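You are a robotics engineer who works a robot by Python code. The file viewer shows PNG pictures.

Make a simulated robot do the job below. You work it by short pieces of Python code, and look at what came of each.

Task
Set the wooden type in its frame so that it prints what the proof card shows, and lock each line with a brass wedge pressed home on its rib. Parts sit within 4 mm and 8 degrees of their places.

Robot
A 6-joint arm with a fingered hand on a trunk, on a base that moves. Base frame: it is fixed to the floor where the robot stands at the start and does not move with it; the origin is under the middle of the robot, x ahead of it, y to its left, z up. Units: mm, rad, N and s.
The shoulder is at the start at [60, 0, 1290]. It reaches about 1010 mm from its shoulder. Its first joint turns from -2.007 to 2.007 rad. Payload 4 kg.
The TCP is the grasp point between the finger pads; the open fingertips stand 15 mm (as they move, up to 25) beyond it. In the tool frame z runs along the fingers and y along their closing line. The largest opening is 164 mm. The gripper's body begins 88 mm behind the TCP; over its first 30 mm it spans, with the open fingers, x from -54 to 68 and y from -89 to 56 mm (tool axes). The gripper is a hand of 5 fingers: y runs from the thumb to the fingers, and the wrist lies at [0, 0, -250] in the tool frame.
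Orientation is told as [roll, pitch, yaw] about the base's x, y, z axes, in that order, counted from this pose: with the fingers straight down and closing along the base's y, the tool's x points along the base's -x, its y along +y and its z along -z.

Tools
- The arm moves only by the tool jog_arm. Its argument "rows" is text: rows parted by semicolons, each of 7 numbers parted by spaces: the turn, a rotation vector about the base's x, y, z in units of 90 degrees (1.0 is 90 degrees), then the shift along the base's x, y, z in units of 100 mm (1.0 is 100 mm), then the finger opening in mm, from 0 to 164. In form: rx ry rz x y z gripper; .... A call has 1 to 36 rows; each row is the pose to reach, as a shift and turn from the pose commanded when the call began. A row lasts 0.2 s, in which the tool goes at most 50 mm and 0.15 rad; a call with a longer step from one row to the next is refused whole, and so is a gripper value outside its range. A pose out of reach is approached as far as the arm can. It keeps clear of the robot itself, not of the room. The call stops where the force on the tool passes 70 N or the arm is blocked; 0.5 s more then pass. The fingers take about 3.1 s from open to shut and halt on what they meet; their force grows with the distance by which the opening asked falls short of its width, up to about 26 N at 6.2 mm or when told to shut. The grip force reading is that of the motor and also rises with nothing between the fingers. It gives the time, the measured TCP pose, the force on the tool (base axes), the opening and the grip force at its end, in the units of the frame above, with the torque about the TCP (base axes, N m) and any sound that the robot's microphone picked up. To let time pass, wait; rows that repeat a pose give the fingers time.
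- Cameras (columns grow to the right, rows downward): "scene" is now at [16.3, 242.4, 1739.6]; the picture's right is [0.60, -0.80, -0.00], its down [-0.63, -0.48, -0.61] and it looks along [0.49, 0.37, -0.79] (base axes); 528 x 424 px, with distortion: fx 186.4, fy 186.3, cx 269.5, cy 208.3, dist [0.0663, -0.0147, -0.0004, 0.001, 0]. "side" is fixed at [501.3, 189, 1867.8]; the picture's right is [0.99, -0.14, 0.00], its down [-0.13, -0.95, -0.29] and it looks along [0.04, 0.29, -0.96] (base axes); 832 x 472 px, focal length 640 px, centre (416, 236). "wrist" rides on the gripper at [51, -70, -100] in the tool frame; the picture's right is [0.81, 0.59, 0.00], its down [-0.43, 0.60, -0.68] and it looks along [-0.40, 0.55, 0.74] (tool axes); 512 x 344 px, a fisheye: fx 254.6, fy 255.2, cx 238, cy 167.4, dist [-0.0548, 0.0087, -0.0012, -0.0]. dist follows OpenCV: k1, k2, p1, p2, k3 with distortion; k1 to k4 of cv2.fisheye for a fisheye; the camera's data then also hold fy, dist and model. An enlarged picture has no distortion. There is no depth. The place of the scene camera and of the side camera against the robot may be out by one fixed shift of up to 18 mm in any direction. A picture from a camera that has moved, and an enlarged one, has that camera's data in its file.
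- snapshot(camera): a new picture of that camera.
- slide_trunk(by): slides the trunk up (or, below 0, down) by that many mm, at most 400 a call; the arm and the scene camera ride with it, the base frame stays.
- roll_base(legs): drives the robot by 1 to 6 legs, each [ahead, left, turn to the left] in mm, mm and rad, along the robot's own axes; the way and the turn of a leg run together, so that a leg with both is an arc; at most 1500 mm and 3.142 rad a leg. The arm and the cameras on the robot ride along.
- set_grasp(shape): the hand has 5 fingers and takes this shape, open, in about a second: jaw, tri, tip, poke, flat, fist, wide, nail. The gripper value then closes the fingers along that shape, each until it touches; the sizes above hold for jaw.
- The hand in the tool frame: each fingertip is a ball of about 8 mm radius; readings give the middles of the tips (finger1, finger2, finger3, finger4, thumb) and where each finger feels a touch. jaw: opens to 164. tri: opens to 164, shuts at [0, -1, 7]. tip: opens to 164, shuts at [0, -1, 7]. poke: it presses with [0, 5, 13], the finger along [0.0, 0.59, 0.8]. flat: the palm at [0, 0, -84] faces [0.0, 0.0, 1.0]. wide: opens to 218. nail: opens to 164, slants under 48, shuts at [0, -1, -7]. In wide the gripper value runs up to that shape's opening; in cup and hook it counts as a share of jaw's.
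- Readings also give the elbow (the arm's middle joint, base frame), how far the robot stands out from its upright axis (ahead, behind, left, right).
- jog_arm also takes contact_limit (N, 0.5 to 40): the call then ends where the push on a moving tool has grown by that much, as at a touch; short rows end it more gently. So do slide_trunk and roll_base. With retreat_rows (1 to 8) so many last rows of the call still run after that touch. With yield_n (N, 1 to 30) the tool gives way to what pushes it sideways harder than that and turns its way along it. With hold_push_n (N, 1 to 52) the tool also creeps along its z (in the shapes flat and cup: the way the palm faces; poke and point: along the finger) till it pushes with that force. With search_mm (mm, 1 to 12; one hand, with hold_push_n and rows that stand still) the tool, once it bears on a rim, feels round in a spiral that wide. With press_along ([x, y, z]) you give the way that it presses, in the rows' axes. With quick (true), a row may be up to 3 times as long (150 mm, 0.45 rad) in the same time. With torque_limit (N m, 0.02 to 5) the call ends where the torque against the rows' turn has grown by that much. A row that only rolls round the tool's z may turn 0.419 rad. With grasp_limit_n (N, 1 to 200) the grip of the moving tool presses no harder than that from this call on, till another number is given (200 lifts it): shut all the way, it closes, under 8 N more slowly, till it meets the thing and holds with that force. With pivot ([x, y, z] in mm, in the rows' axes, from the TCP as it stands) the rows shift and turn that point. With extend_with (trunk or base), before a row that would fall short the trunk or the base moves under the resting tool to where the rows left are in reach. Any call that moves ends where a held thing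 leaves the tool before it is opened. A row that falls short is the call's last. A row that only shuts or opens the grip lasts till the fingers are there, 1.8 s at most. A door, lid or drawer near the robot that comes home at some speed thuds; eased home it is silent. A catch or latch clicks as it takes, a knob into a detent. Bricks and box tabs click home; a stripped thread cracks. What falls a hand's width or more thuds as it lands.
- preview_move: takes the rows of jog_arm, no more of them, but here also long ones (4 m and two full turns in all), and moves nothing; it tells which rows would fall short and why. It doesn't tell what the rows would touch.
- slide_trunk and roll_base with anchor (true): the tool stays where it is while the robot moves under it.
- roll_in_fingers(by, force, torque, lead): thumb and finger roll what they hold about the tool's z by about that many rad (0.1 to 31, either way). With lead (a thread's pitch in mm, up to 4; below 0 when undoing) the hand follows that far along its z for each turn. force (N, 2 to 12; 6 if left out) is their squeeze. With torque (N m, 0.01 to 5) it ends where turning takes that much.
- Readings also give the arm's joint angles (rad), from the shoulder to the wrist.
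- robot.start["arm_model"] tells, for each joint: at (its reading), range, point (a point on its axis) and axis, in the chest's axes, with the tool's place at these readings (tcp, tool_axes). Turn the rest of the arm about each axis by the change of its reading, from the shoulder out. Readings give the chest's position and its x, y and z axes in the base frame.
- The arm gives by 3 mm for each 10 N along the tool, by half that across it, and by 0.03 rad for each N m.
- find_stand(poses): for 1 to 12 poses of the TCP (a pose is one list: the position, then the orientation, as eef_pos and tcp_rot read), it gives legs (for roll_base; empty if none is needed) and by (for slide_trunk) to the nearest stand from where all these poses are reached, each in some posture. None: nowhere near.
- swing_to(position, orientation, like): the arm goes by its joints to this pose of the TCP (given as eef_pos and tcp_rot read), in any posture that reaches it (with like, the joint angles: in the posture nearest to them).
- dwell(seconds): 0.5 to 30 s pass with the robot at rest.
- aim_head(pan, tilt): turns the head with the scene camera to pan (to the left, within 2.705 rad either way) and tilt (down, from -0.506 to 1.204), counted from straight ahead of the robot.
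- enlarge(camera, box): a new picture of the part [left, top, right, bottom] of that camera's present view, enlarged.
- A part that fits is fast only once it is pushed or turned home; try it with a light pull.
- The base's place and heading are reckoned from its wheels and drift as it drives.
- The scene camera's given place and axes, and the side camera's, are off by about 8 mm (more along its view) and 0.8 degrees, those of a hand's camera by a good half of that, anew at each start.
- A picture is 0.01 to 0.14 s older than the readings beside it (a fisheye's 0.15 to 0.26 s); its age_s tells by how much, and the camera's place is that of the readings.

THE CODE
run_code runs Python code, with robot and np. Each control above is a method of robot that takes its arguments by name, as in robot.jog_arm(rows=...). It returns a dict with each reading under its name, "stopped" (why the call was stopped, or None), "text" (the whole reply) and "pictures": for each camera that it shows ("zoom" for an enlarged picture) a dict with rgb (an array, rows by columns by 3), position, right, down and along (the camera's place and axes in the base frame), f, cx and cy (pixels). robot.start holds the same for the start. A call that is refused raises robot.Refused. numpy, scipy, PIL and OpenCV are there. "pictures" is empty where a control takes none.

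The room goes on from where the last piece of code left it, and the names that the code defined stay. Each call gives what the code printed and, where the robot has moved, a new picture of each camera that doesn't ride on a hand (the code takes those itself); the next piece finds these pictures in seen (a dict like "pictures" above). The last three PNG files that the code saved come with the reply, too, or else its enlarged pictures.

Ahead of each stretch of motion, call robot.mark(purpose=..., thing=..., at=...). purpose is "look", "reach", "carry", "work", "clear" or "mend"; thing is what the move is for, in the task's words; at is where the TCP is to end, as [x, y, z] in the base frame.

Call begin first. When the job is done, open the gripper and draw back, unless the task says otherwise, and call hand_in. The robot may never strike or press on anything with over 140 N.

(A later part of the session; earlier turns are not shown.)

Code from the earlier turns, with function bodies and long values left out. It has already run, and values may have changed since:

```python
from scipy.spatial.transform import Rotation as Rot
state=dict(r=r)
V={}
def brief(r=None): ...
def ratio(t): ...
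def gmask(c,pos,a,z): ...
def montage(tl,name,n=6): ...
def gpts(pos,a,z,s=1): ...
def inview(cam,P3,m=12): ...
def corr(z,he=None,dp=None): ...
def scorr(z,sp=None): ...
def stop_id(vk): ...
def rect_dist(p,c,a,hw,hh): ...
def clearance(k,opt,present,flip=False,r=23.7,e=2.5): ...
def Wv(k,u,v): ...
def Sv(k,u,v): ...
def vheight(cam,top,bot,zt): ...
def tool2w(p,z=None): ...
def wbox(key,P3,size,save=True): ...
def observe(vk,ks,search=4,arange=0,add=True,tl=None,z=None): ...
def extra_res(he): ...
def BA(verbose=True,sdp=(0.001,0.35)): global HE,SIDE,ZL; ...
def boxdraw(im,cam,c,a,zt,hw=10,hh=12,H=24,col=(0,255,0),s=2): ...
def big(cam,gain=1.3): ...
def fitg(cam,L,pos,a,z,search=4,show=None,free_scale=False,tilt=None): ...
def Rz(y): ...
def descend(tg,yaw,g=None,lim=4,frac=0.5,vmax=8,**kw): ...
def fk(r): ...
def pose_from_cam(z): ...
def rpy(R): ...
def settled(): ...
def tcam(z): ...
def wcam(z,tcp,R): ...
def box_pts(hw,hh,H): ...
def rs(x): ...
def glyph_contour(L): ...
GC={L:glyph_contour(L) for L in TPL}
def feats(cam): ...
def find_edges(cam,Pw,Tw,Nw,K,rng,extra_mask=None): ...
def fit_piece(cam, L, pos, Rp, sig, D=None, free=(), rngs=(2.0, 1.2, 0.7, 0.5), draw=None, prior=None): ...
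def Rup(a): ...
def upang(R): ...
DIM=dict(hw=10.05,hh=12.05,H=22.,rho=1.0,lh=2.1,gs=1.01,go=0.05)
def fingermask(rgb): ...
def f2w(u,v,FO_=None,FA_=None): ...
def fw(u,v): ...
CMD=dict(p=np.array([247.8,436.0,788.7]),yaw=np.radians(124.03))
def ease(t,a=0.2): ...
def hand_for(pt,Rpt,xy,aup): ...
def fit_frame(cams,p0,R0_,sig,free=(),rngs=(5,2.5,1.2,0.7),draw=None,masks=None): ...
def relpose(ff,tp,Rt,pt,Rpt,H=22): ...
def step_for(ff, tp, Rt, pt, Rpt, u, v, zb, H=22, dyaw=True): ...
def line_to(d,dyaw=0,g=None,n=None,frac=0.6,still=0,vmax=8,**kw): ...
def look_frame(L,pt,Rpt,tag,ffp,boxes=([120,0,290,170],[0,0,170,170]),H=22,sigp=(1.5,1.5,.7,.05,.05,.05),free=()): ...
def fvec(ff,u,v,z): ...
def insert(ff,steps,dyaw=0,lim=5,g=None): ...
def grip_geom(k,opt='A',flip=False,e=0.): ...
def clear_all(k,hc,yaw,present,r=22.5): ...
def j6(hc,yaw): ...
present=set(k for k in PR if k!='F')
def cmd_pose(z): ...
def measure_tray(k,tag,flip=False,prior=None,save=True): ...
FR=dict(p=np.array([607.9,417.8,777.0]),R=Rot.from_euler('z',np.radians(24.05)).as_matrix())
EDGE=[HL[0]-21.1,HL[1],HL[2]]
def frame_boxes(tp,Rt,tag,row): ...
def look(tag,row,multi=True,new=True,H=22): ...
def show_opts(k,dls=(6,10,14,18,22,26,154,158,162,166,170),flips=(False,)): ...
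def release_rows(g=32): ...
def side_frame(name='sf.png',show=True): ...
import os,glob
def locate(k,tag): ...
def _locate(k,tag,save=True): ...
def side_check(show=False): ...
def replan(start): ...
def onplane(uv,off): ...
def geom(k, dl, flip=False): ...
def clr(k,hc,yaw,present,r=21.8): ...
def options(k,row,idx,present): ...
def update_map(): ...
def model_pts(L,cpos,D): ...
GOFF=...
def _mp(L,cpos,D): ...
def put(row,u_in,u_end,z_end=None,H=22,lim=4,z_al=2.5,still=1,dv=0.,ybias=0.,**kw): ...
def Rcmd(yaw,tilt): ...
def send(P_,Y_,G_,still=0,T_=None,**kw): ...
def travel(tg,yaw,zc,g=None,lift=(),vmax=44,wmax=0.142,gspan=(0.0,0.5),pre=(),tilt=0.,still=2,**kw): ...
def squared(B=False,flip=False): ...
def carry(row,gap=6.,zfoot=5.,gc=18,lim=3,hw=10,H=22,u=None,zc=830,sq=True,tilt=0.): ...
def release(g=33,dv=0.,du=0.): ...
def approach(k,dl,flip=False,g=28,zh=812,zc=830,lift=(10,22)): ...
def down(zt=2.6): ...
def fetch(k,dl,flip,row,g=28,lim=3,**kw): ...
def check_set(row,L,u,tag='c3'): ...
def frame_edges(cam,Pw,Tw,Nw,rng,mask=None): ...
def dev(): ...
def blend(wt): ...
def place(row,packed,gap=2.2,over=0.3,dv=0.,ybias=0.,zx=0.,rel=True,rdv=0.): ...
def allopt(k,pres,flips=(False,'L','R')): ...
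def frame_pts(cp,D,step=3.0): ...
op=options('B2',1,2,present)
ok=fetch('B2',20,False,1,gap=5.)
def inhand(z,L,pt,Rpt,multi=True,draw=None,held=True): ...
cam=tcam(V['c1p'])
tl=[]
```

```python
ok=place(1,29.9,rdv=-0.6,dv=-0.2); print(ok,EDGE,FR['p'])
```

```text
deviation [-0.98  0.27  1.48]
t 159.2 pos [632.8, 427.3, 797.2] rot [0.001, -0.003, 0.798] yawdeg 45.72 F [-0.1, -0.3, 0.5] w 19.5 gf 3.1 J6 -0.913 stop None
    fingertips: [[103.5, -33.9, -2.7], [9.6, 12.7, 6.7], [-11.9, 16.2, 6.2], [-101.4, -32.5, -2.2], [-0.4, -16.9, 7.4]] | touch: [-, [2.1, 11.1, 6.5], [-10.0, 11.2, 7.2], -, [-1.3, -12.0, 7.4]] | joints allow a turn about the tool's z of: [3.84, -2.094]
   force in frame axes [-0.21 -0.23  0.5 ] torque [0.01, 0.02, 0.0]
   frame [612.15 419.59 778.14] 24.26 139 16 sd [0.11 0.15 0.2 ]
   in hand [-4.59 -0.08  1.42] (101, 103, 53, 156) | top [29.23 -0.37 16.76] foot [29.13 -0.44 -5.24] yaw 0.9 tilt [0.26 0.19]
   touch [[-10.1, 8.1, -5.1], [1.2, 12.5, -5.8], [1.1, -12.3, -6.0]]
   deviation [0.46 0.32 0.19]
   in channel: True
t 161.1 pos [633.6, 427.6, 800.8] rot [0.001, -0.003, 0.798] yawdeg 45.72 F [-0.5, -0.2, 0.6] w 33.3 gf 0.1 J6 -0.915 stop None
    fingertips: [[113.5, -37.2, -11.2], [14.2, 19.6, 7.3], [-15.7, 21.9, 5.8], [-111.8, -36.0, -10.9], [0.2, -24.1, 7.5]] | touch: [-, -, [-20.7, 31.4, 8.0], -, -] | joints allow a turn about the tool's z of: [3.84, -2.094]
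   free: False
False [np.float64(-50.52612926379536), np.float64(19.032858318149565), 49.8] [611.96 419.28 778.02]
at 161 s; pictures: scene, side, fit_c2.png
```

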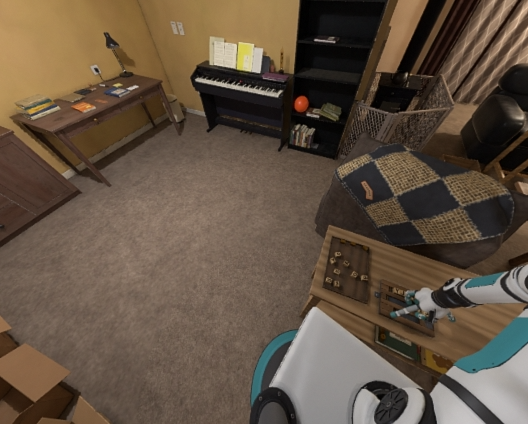

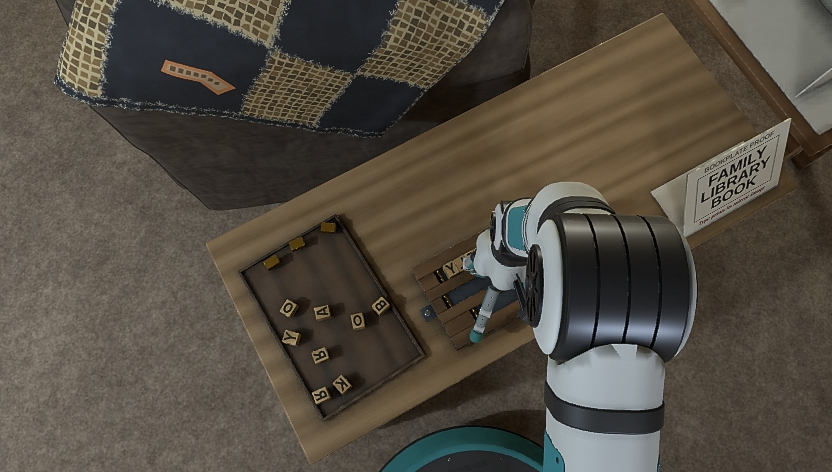

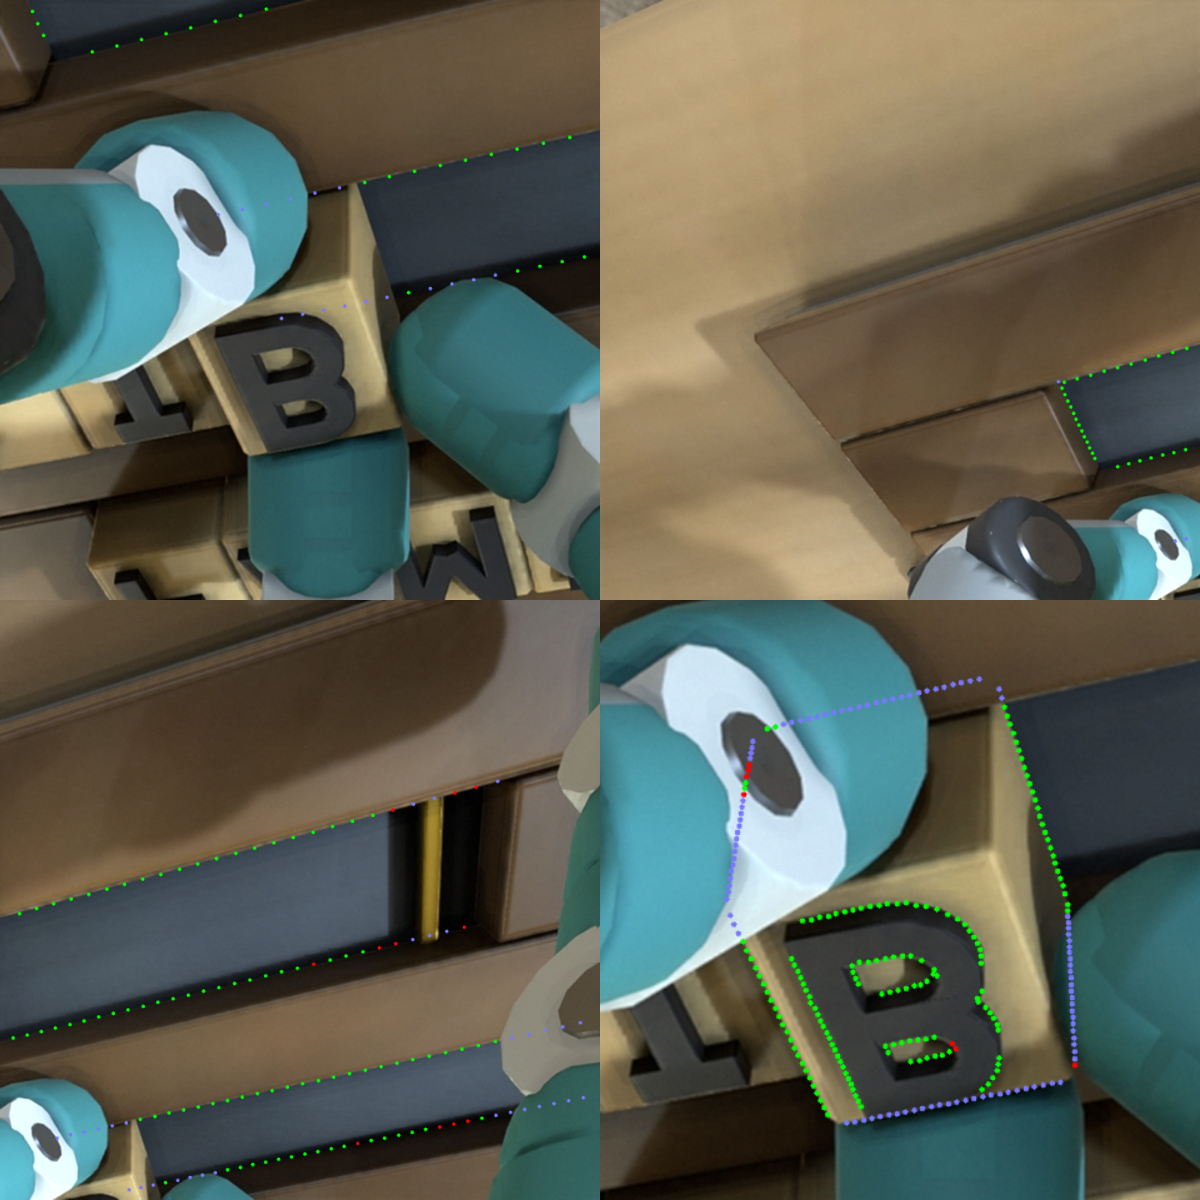

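```python
q=check_set(1,'B',29.5); print(update_map()); print(options('R1',1,3,present)[:3])
```

```text
set B [29.33 -0.49 10.97] yaw 1.0 tilt [-0.08 -0.24] (100, 107, 97, 156)
tray check, off: {'W1': ([-0.3, 0.9], np.float64(0.1), 0.72), 'W2': ([-0.5, 0.9], np.float64(-1.2), 0.73), 'W3': ([-0.7, 0.5], np.float64(-0.5), 0.64)}
{}
[(1.2, 'R1', 20, False, (21.5, 'A2'), (20.5, 'K'), 85), (1.4, 'R1', 17, False, (22.2, 'A2'), (17.1, 'O1'), 88), (1.4, 'R1', 23, False, (21.0, 'A2'), (19.4, 'K'), 82)]
at 161 s; pictures: c3.png, fit_c3.png
```

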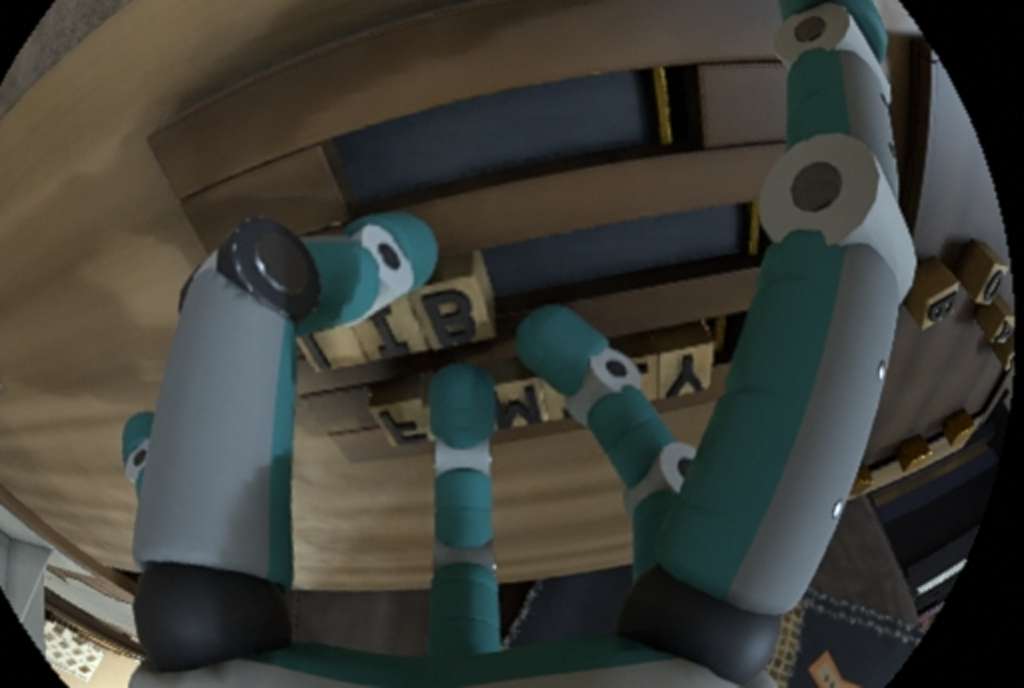

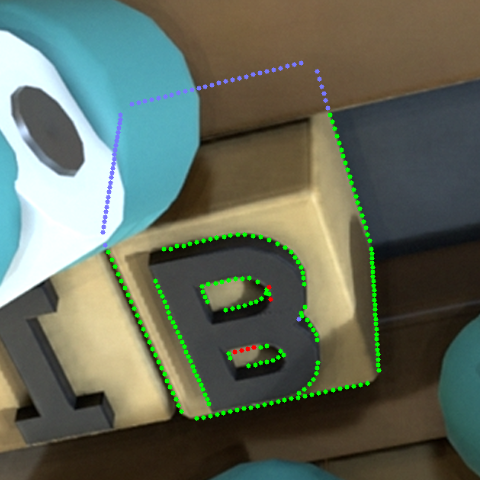

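```python
ok=fetch('R1',20,False,1,gap=5.); print(ok, dev())
```

```text
rows 17 turn -97 J6 1.48
t 165.7 pos [318.8, 318.7, 813.4] rot [-0.001, 0.0, -0.894] yawdeg -51.22 F [0.0, 0.3, -0.5] w 28.2 gf 0.0 J6 1.48 stop None
    mean force: [0.01, -0.04, -0.01] | fingertips: [[110.9, -36.2, -8.6], [13.1, 17.7, 6.2], [-13.4, 18.7, 7.3], [-112.4, -36.2, -11.1], [0.1, -21.9, 7.1]] | joints allow a turn about the tool's z of: [1.571, -4.538]
     R1 [ 2.21 -0.59 -0.83] da 0.1 0.58
     Y1 [ 2.89 -0.37 -1.6 ] da -0.0 0.96
     A2 [ 3.36 -0.08 -2.23] da -0.4 0.85
     O2 [ 1.08 -0.82 -0.2 ] da -0.7 0.36
   map [326.28 313.18 784.43] own [326.15 313.06 784.43]
   offset [ 2.74 -0.49 -1.37]
t 167.1 pos [321.2, 318.0, 787.7] rot [-0.001, -0.002, -0.894] yawdeg -51.22 F [0.4, 0.7, -0.4] w 28.2 gf 0.1 J6 1.477 stop None
    fingertips: [[110.9, -36.2, -8.6], [13.1, 17.7, 6.2], [-13.4, 18.7, 7.3], [-112.4, -36.2, -11.1], [0.1, -21.9, 7.1]] | joints allow a turn about the tool's z of: [1.571, -4.538]
   R1 at [323.74 313.09 783.12] d [-2.48 -0.03] da 0.3 (71, 97, 88, 156)
   in tool [-3.81 -3.65  3.91]
DOWN CHECK FAILED
False [0.3  0.21 0.12]
at 167 s; pictures: scene, side, sf.png, gR1.png, fit_gR1.png
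```

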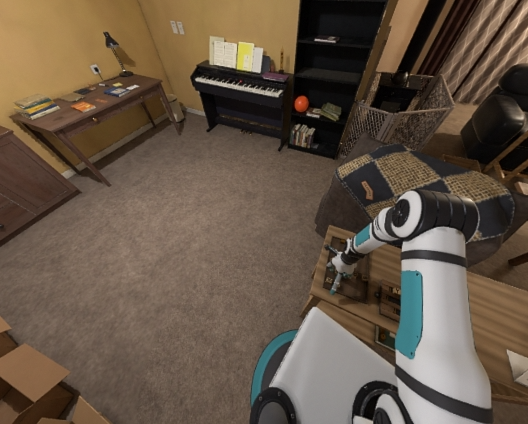

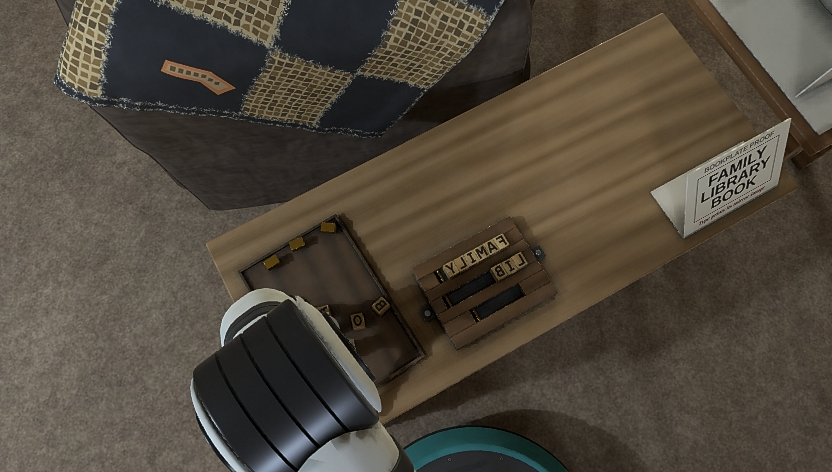

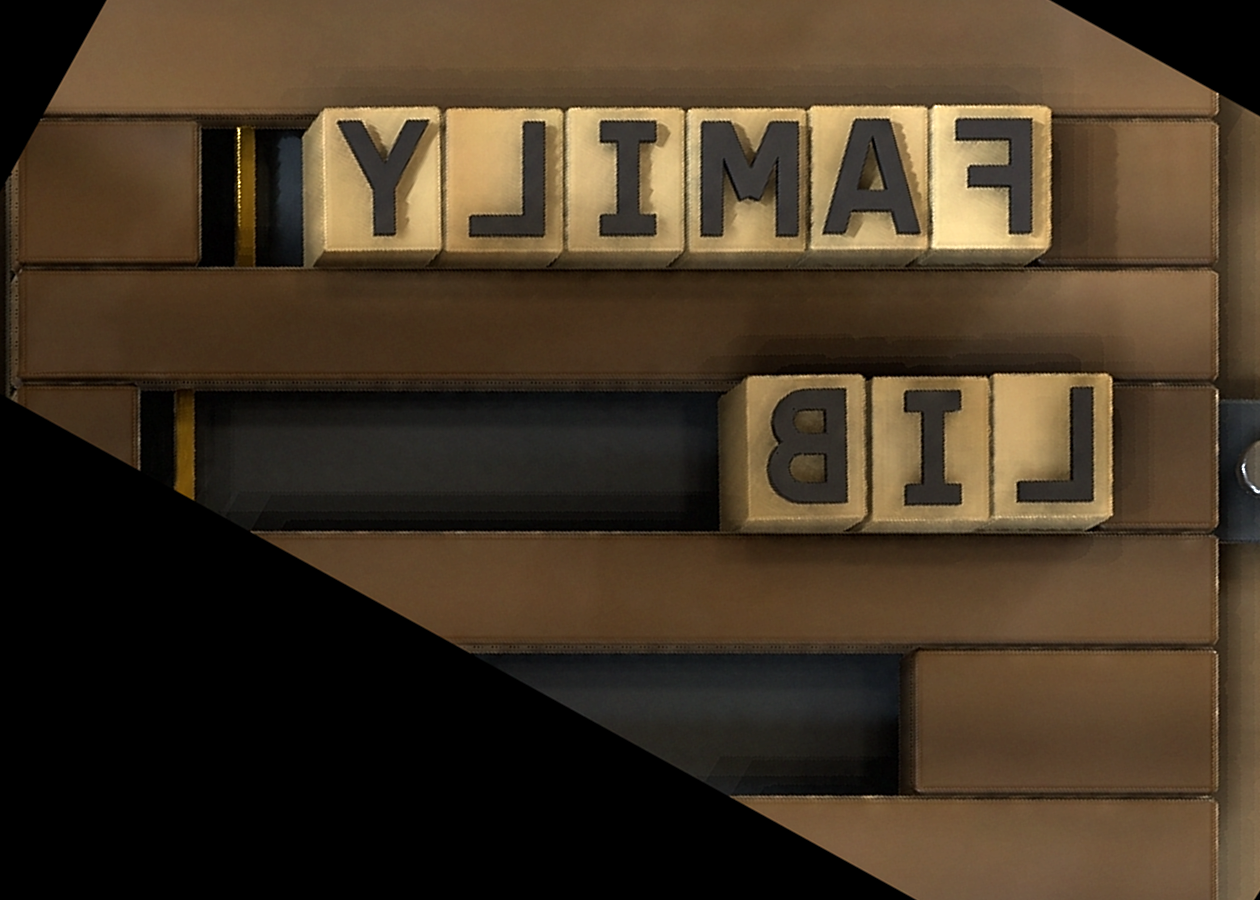

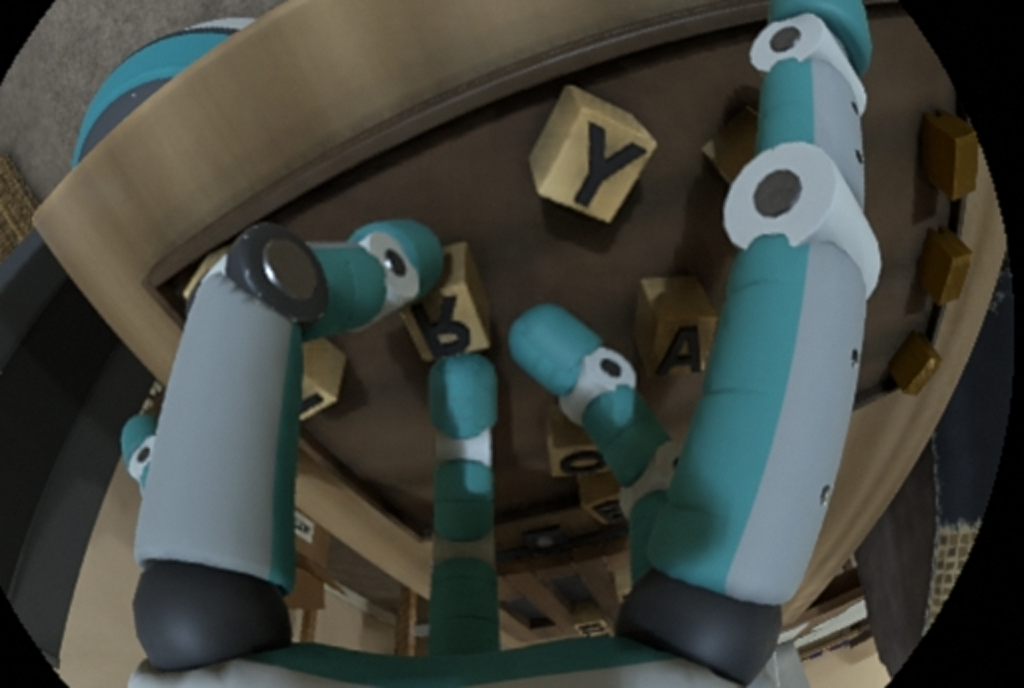

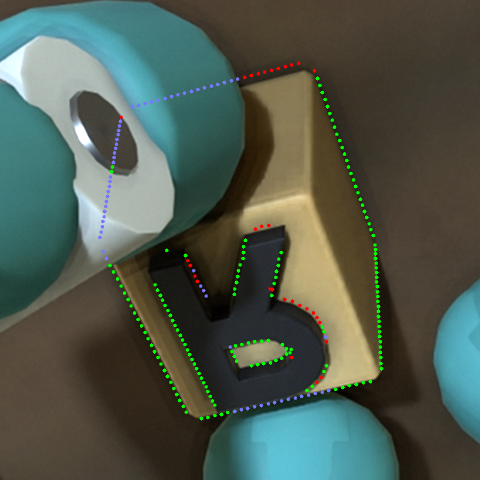

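```python
for n in ('gR1.png','fit_gR1.png'):
    if os.path.exists(n): os.remove(n)
carry(1,gap=5.,lim=3); look('c1',1); os.remove('c1.png'); print(dev())
def refit_free(tag='c1',sd=0.008):
    L=state['pick'][0][0]; cam=tcam(V[tag+'p']); tl=[]; r=state['r']; tips=np.array(r['fingertips']); mids=[np.array([-5.5,-1.3,7.]),(tips[2]+tips[4])/2]; tc=r.get('touch')
    if tc and tc[2] is not None and tc[4] is not None: mids.append((np.array(tc[2])+tc[4])/2)
    pc=np.average(mids,0,[0.5,1,1][:len(mids)]); pr=lambda p,R: np.array([((p-pc)@R[:,1])/0.3,R[2,1]/sd]); best=None
    for oy in (0,-0.5,0.5):
        t2=[]; f=fit_piece(cam,L,state['pt']-state['Rpt']@[0,oy,0],state['Rpt'],[2.5,2.5,2,.08,.08,.1],D={**DIM,'ox':0,'oy':oy},free=('gs','lh','ox','oy'),draw=t2,prior=pr,rngs=(1.3,1.0,0.7,0.5))
        top,bot,dy_,Rr=relpose(state['ff'],state['tp'],state['Rt'],f['p'],f['R'],22); tl+=t2
        print(f['p'],f['inl'],{k:round(float(f['D'][k]),2) for k in ('gs','lh','ox','oy')},top,bot,round(np.degrees(dy_),2),np.degrees(Rr[:2,2]))
        if best is None or f['inl'][0]+f['inl'][2]>best['inl'][0]+best['inl'][2]: best=f
    montage(tl,'t.png',3); return best
fb=refit_free()
```

```text
rows 19 turn 94 J6 -0.83
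t 172.3 pos [610.2, 418.4, 807.6] rot [-0.004, 0.0, 0.754] yawdeg 43.20 F [-0.4, 0.1, 0.0] w 19.0 gf 3.1 J6 -0.813 stop None
    mean force: [0.18, -0.05, -0.17] | fingertips: [[101.0, -33.0, -1.6], [9.8, 13.3, 5.7], [-11.2, 16.3, 6.7], [-101.0, -32.7, -2.1], [-0.2, -17.8, 7.0]] | touch: [-, -, [-8.9, 10.0, 6.7], -, [-1.6, -11.6, 6.9]] | joints allow a turn about the tool's z of: [3.84, -2.094]
   frame [610.92 418.77 777.22] 24.16 140 13 sd [0.18 0.17 0.21]
   in hand [-4.99 -0.28  3.39] (93, 95, 64, 156) | top [ 4.29  0.88 26.22] foot [3.8  0.79 4.22] yaw -0.31 tilt [1.29 0.25]
   touch [[0.4, 11.0, -3.3], [0.6, -11.8, -3.5]]
[-1.15 -0.04 -0.81]
[-4.3  -0.37  2.31] (88, 95, 64, 156) {'gs': 0.99, 'lh': 2.61, 'ox': 0.3, 'oy': -0.6} [ 3.67  0.58 27.3 ] [3.67 0.42 5.3 ] -0.36 [0.01 0.42]
[-4.31 -0.37  2.32] (88, 95, 64, 156) {'gs': 0.99, 'lh': 2.63, 'ox': 0.3, 'oy': -0.59} [ 3.68  0.59 27.29] [3.68 0.43 5.29] -0.36 [0.01 0.41]
[-4.3  -0.37  2.31] (87, 95, 64, 156) {'gs': 0.99, 'lh': 2.63, 'ox': 0.3, 'oy': -0.6} [ 3.67  0.58 27.3 ] [3.67 0.43 5.3 ] -0.35 [0.01 0.4 ]
at 172 s; pictures: scene, side, fit_c1.png, t.png
```

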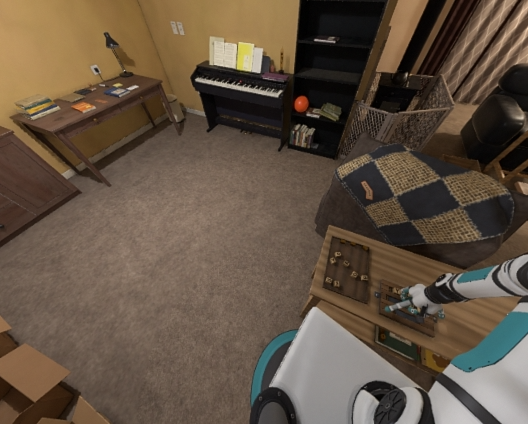

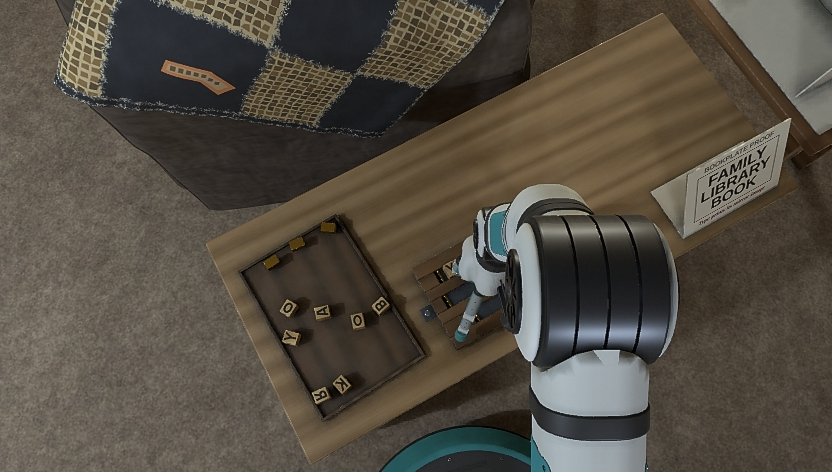

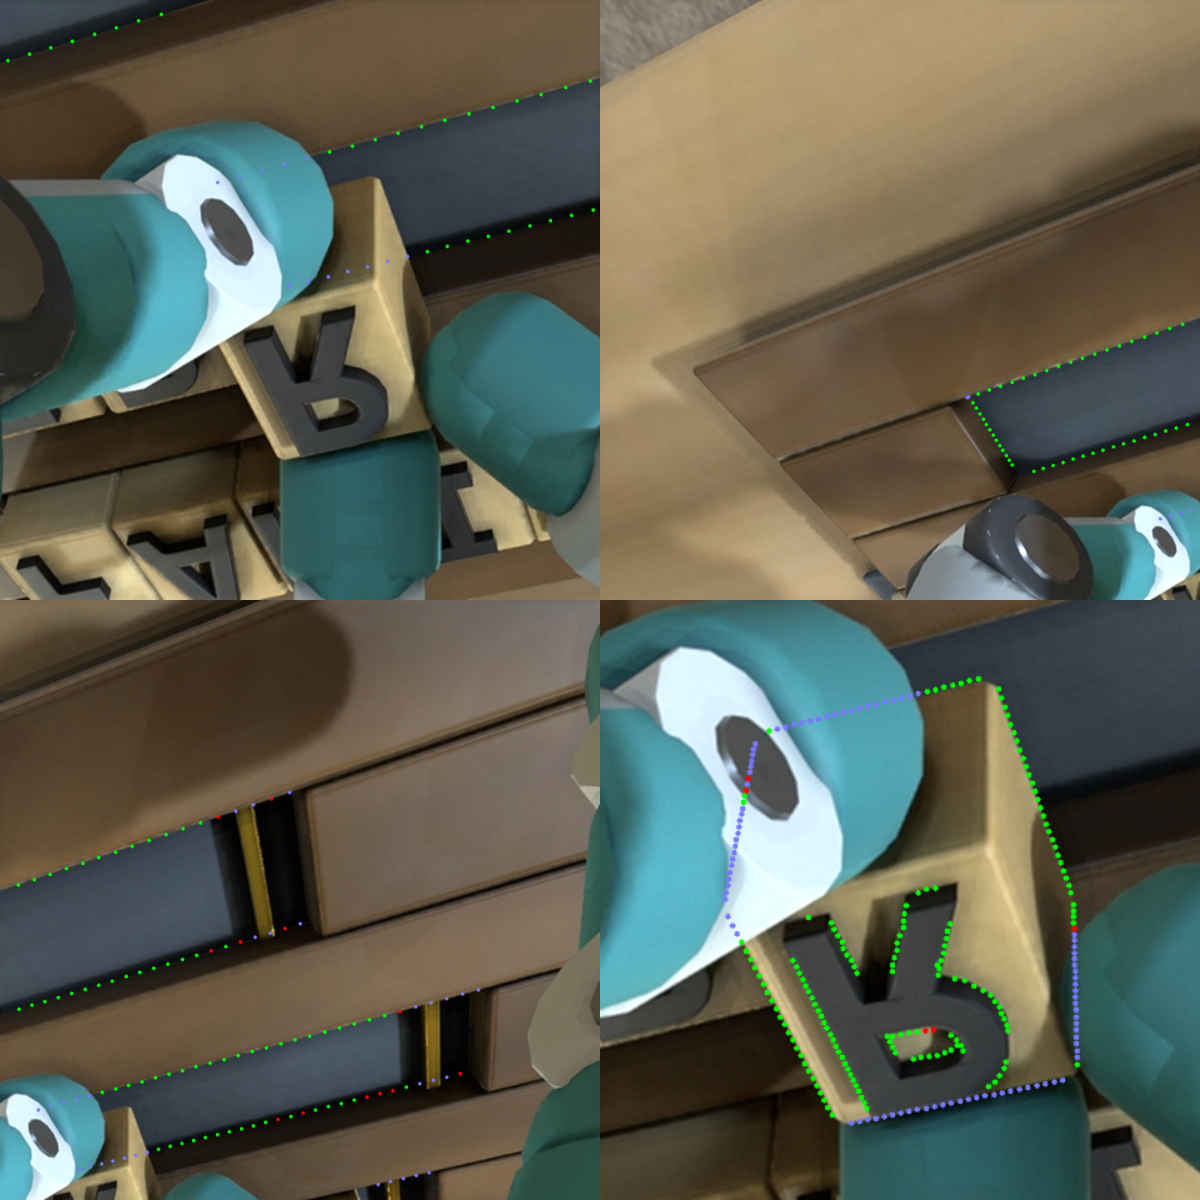

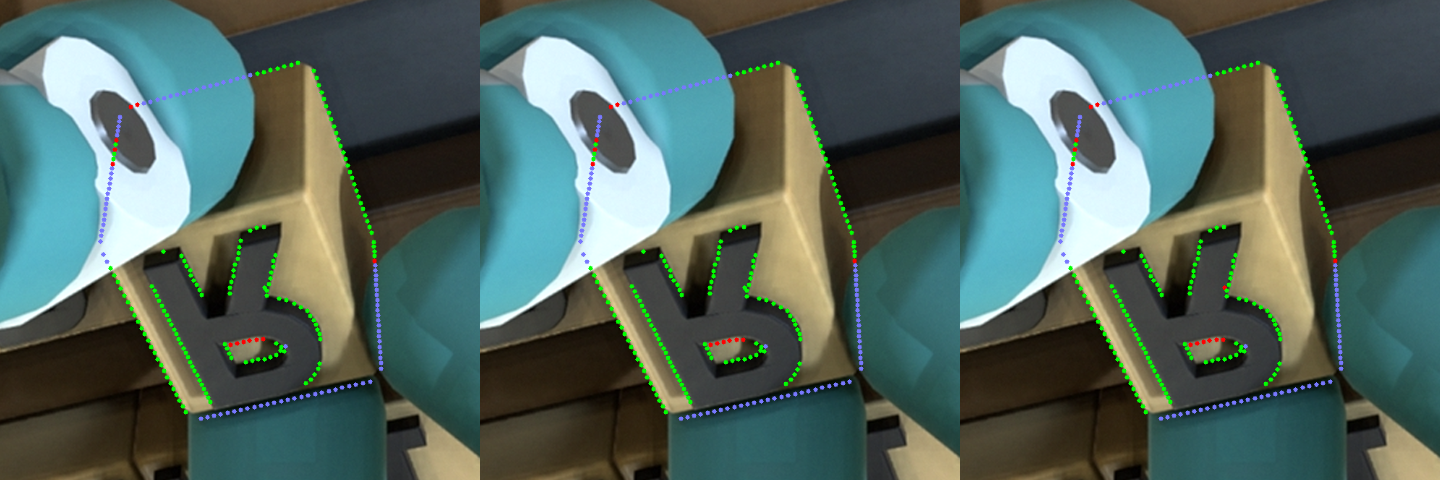

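```python
_release0=release
def release(g=32,dv=0.,du=0.):
    robot.mark(purpose='clear',thing=state.get('held','type'),at=(CMD['p']+[0,0,30]).tolist())
    p=CMD['p']+fvec(FR,du,dv,0.); r=send([p,p+[0,0,1.5],p+[0,0,5]],[CMD['yaw']]*3,[g]*3,grasp_limit_n=200); brief(r)
    tc=[t for t in (r.get('touch') or []) if t is not None and np.hypot(t[0],t[1])<24]
    ok=r['width']>g-2.5 and not tc; print('   free:',ok); return ok
ok=place(1,9.75,rdv=-1.2,dv=0.15); print(ok,EDGE,FR['p'])
```

```text
deviation [-1.15 -0.04 -0.81]
t 173.9 pos [614.6, 419.0, 796.8] rot [-0.003, 0.0, 0.754] yawdeg 43.20 F [-1.6, 1.7, -0.3] w 19.1 gf 2.8 J6 -0.827 stop None
    fingertips: [[101.0, -33.0, -1.6], [9.8, 13.3, 5.7], [-10.9, 17.3, 6.7], [-101.0, -32.7, -2.1], [-0.2, -17.8, 7.0]] | touch: [-, [3.1, 10.9, 6.0], [-9.0, 10.9, 7.0], -, [-1.9, -11.8, 6.7]] | joints allow a turn about the tool's z of: [3.84, -2.094]
   force in frame axes [-0.76  2.2  -0.31] torque [0.01, 0.02, -0.02]
   frame [612.37 419.84 777.65] 24.28 134 13 sd [0.18 0.18 0.22]
   in hand [-4.64  0.04  1.89] (94, 95, 55, 156) | top [ 8.66  0.05 16.54] foot [ 7.89 -0.19 -5.44] yaw -0.15 tilt [1.99 0.62]
   touch [[-10.7, 7.8, -4.5], [0.8, 11.7, -5.0], [1.4, -12.1, -4.8]]
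   deviation [ 0.6   0.35 -0.38]
   in channel: True
t 175.0 pos [616.7, 417.7, 801.3] rot [-0.004, 0.0, 0.754] yawdeg 43.20 F [-0.5, -0.9, 0.3] w 29.8 gf 0.1 J6 -0.827 stop None
    fingertips: [[104.8, -33.7, -4.7], [13.3, 16.5, 5.9], [-13.4, 20.5, 6.7], [-105.1, -34.0, -4.4], [-0.1, -23.8, 7.5]] | joints allow a turn about the tool's z of: [3.84, -2.094]
   free: True
True [np.float64(-50.52612926379536), np.float64(-2.206352510749171), 49.8] [612.1  419.47 777.89]
at 175 s; pictures: scene, side, fit_c2.png
```

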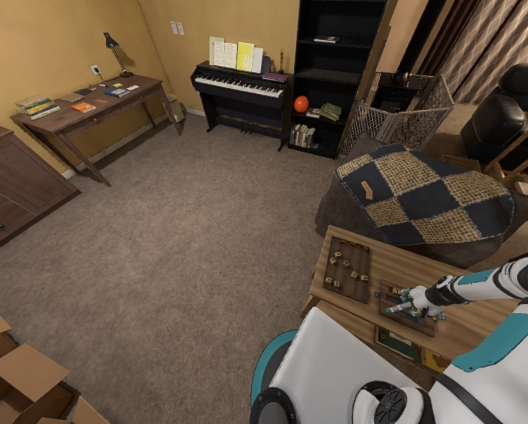

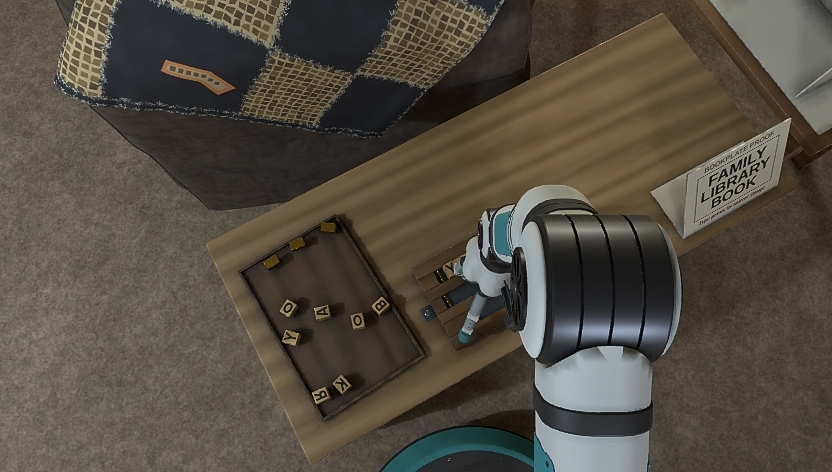

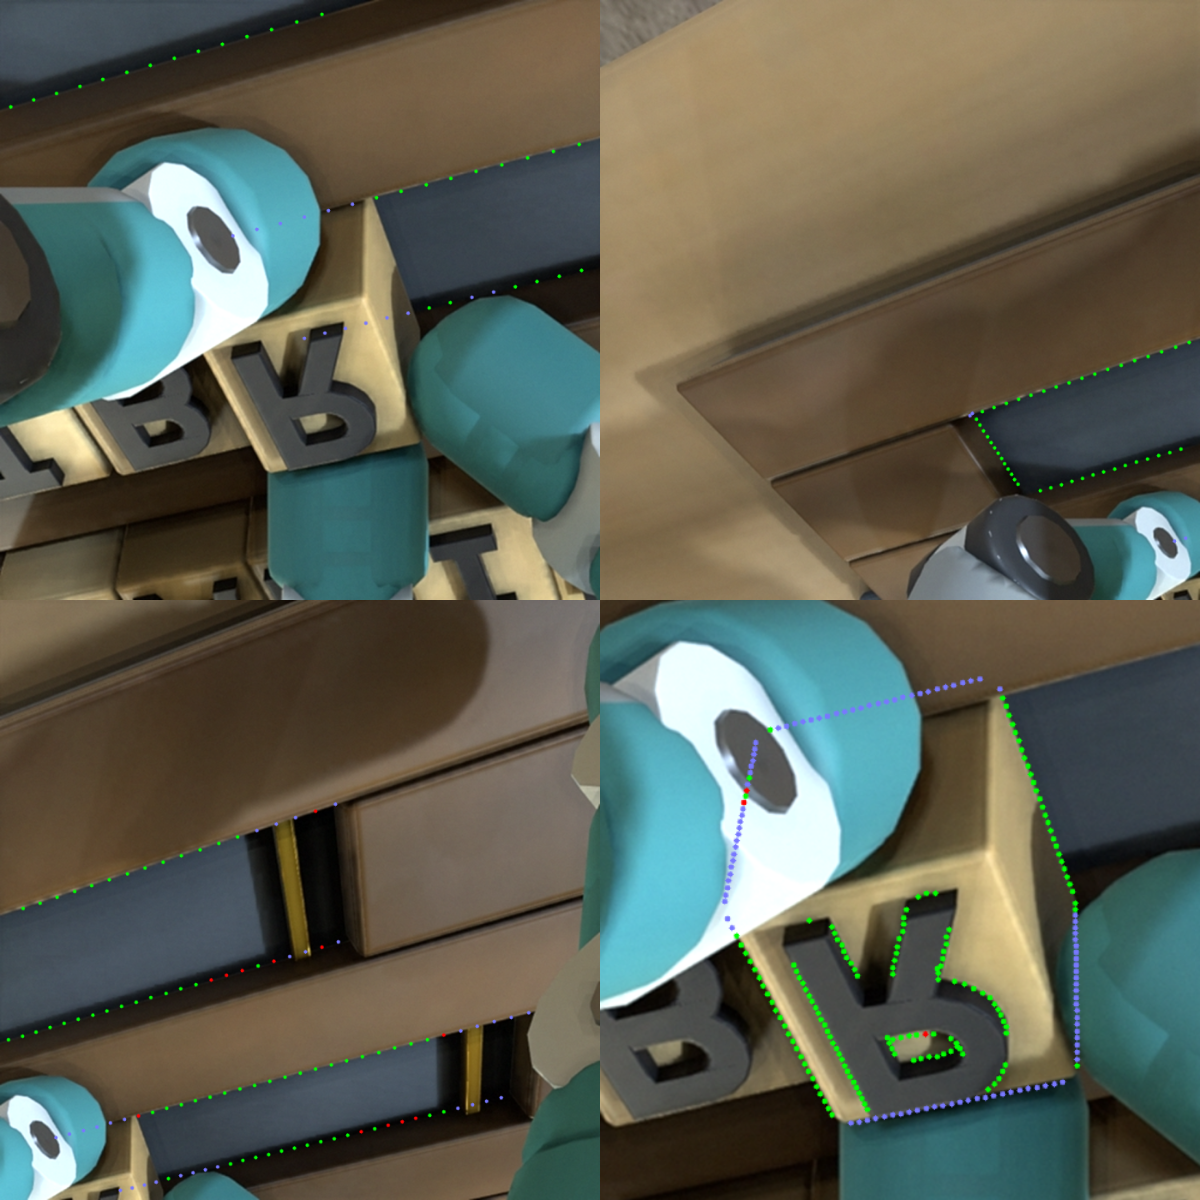

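```python
q=check_set(1,'R',8.5); os.remove('c3.png'); print(update_map()); print(options('A2',1,4,present)[:3])
if q[2]<13.2:
    ok=fetch('A2',20,False,1,gap=5.,tilt=4); print(ok, dev())
```

```text
set R [ 9.29 -0.64 10.75] yaw -0.0 tilt [ 0.87 -2.36] (96, 98, 89, 156)
tray check, off: {'W1': ([-0.3, 0.9], np.float64(0.0), 0.72), 'W2': ([-0.5, 0.9], np.float64(-1.1), 0.69), 'W3': ([-0.7, 0.5], np.float64(-0.5), 0.65)}
{}
[(0.4, 'A2', 20, False, (15.0, 'O1'), (6.6, 'W2'), -90), (0.6, 'A2', 17, False, (14.1, 'O1'), (8.6, 'W2'), -87), (0.6, 'A2', 23, False, (16.0, 'O1'), (5.8, 'W2'), -93)]
rows 15 turn 76 J6 -1.56
t 178.7 pos [326.7, 379.9, 812.5] rot [-0.005, 0.002, 2.076] yawdeg 118.95 F [-0.5, -0.8, 0.4] w 28.3 gf 0.0 J6 -1.548 stop None
    mean force: [0.16, 0.12, -0.15] | fingertips: [[112.0, -36.9, -11.7], [13.3, 18.2, 5.8], [-12.6, 18.3, 6.7], [-110.4, -36.2, -9.6], [-0.6, -22.5, 6.5]] | joints allow a turn about the tool's z of: [4.538, -1.396]
     A2 [ 2.37  1.48 -2.37] da -0.1 0.63
     O1 [ 3.78  1.2  -0.59] da -0.1 0.36
     O2 [ 3.03  1.27 -1.05] da -0.1 0.93
     Y1 [ 3.48  1.7  -0.94] da 0.7 0.19
   map [333.14 387.85 784.69] own [333.32 387.85 784.69]
   offset [ 3.05  1.28 -1.11]
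t 180.3 pos [329.9, 379.6, 788.3] rot [-0.005, 0.002, 2.076] yawdeg 118.95 F [-0.5, 0.1, -0.2] w 28.3 gf 0.0 J6 -1.555 stop None
    fingertips: [[112.0, -36.9, -11.7], [13.3, 18.2, 5.8], [-12.6, 18.3, 6.7], [-110.4, -36.2, -9.6], [-0.6, -22.5, 6.5]] | joints allow a turn about the tool's z of: [4.538, -1.396]
   A2 at [332.33 388.1  784.49] d [-0.9   0.25] da -0.1 (90, 99, 91, 156)
   in tool [-5.99 -1.04  2.81]
rows 17 turn -76 J6 -0.77
t 184.8 pos [587.1, 407.7, 805.4] rot [-0.03, -0.065, 0.75] yawdeg 42.97 F [0.1, 0.2, -0.4] w 19.7 gf 2.7 J6 -0.459 stop None
    mean force: [-0.26, 0.37, -0.24] | fingertips: [[102.3, -33.1, -1.0], [9.5, 13.9, 5.5], [-11.0, 16.6, 7.0], [-101.8, -32.9, -2.0], [0.5, -18.7, 7.2]] | touch: [-, -, [-9.3, 10.2, 7.5], -, [-1.7, -11.4, 6.7]] | joints allow a turn about the tool's z of: [3.491, -2.443]
   frame [612.28 419.28 778.27] 24.41 127 18 sd [0.13 0.12 0.17]
   in hand [-5.4  -0.84  2.37] (93, 98, 59, 156) | top [-19.08   0.75  26.01] foot [-17.67   0.7    4.05] yaw -1.17 tilt [-3.67  0.12]
   touch [[0.0, 11.7, -5.2], [0.1, -11.2, -4.3]]
True [ 0.08 -0.25  0.38]
at 185 s; pictures: scene, side, fit_c3.png, sf.png, fit_c1.png
```

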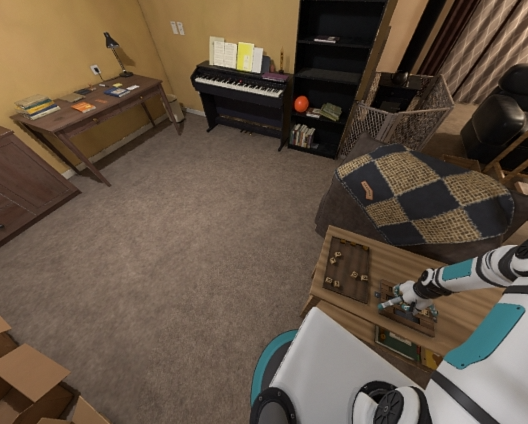

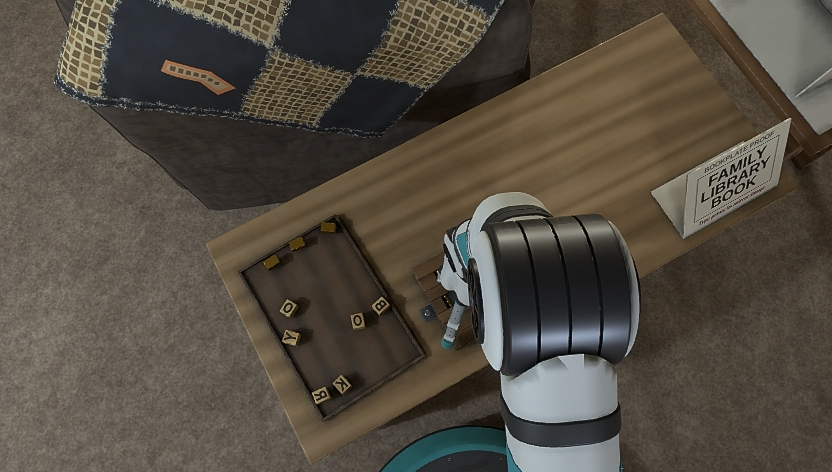

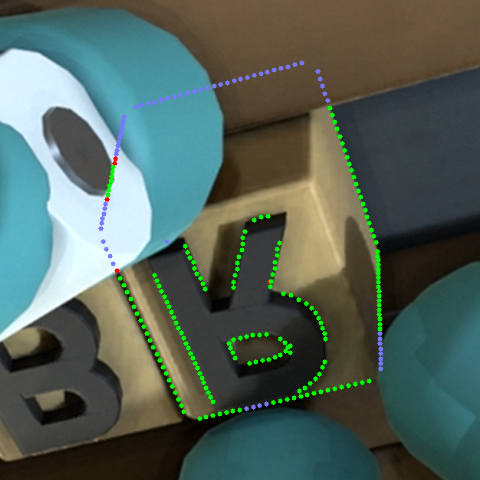

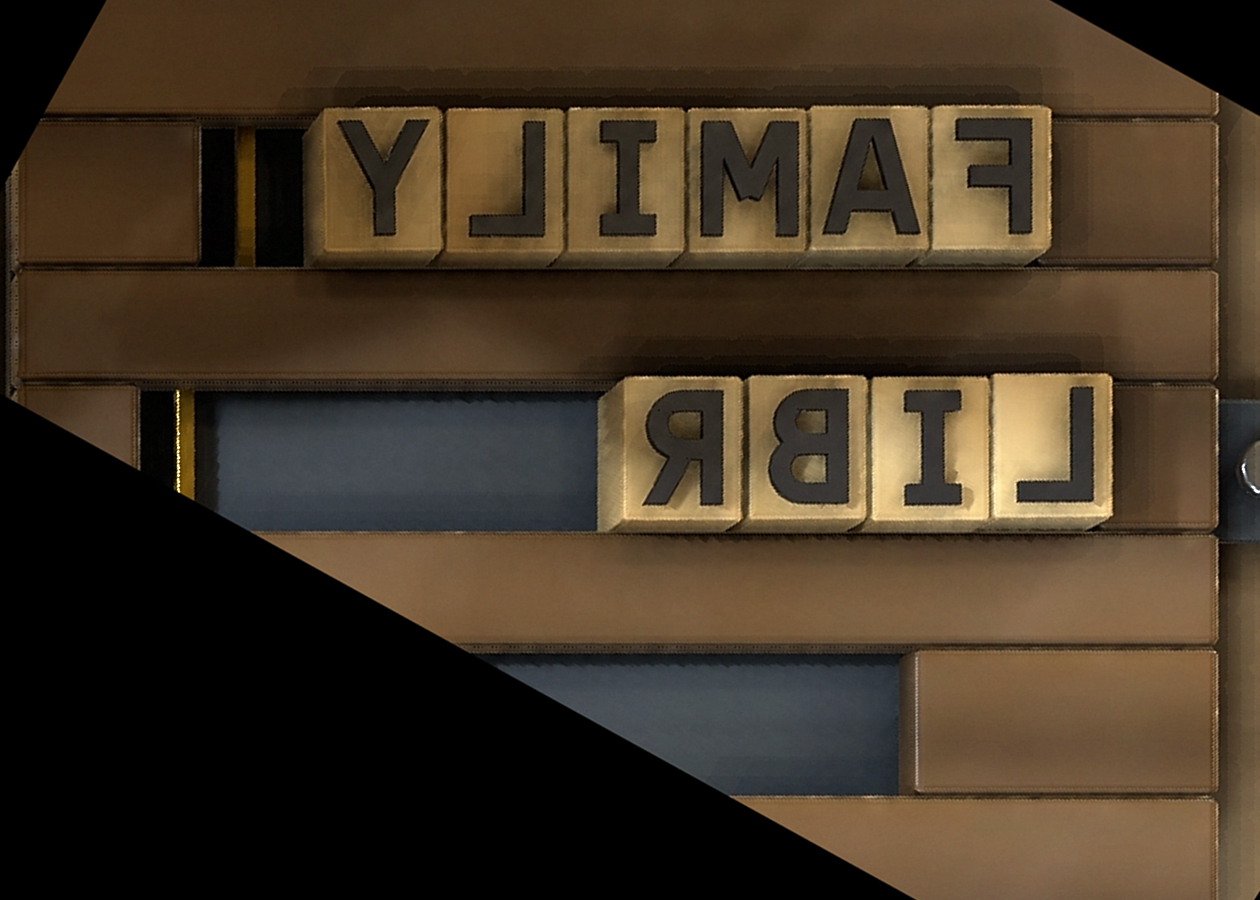

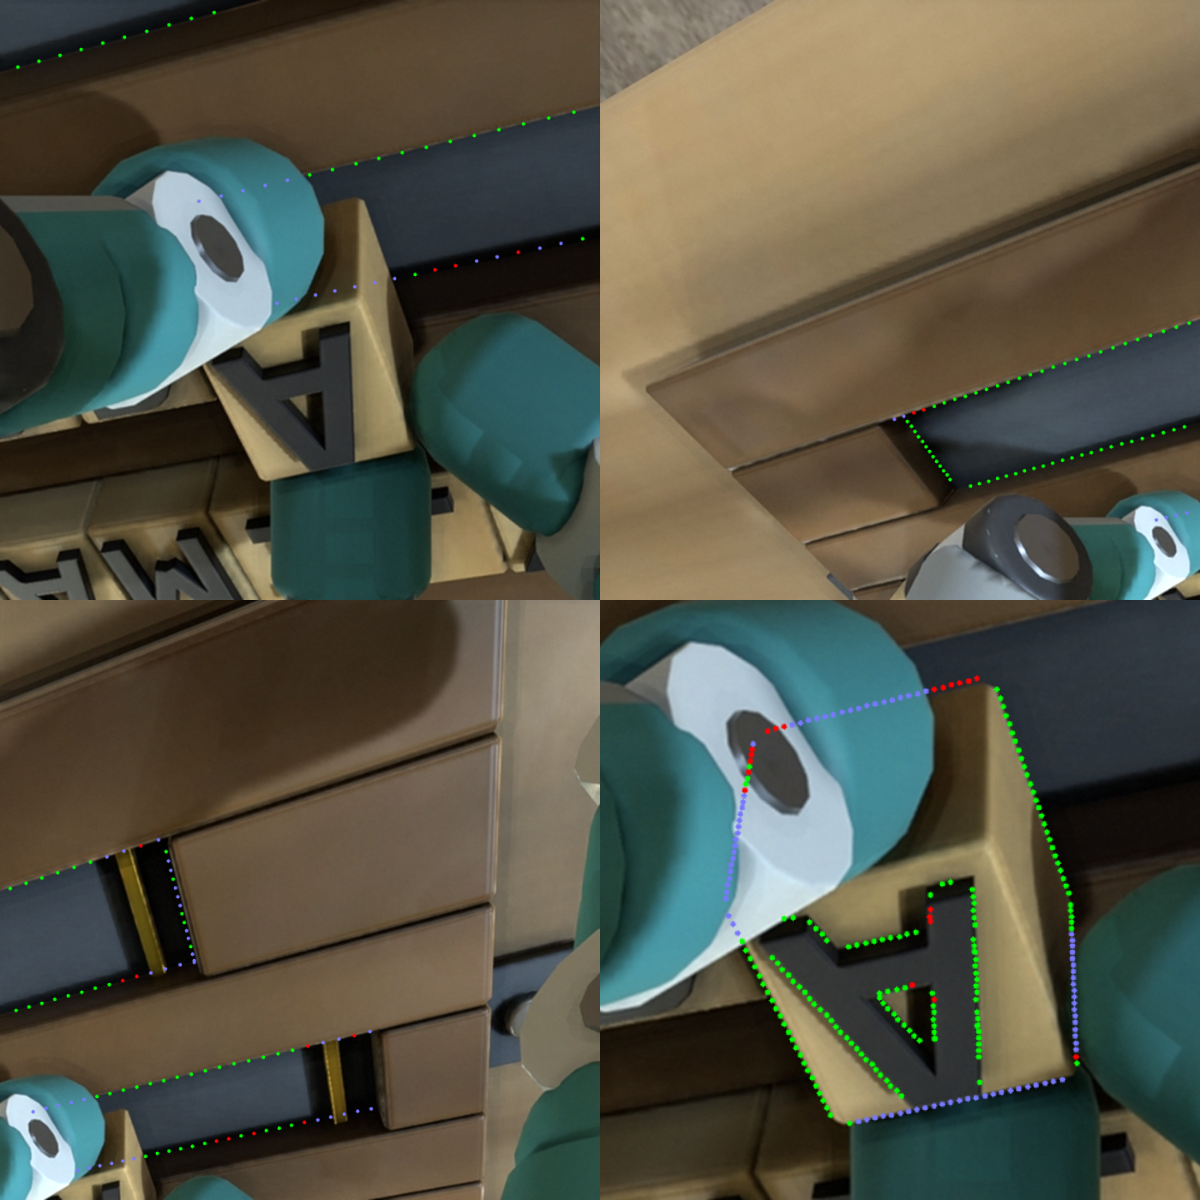

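```python
EDGE[1]=-1.0
ok=place(1,-10.4,rdv=-1.2,dv=0.,zx=0.5); print(ok,EDGE,FR['p'])
```

```text
deviation [ 0.08 -0.25  0.38]
t 186.6 pos [594.9, 411.3, 797.2] rot [-0.026, -0.065, 0.773] yawdeg 44.29 F [-0.4, -0.3, 0.0] w 20.2 gf 3.0 J6 -0.508 stop None
    fingertips: [[102.3, -33.1, -1.0], [9.5, 13.9, 5.5], [-11.0, 16.6, 7.0], [-101.8, -32.9, -2.0], [0.5, -18.7, 7.2]] | touch: [-, -, [-8.9, 10.5, 6.4], -, [-2.1, -12.5, 7.2]] | joints allow a turn about the tool's z of: [3.491, -2.443]
   force in frame axes [-0.49 -0.11  0.  ] torque [0.01, 0.01, 0.04]
   frame [612.11 418.82 778.35] 24.47 123 13 sd [0.21 0.18 0.21]
   in hand [-5.62 -1.11  2.45] (91, 94, 53, 156) | top [-9.82  0.39 15.51] foot [-9.99  0.38 -6.49] yaw 0.05 tilt [0.45 0.03]
   touch [[-0.5, 12.0, -4.1], [0.9, -11.9, -4.6]]
   deviation [-0.26 -0.6   0.46]
   in channel: True
t 187.7 pos [596.4, 409.7, 801.0] rot [-0.026, -0.065, 0.773] yawdeg 44.29 F [-0.5, -0.6, 0.6] w 32.5 gf 0.0 J6 -0.506 stop None
    fingertips: [[102.3, -32.8, -2.9], [11.7, 17.2, 5.3], [-14.1, 19.4, 5.0], [-101.8, -32.9, -2.0], [0.0, -24.3, 6.3]] | joints allow a turn about the tool's z of: [3.491, -2.443]
   free: True
True [np.float64(-50.52612926379536), np.float64(-20.088534988192222), 49.8] [612.1  419.25 778.05]
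at 188 s; pictures: scene, side, fit_c2.png
```

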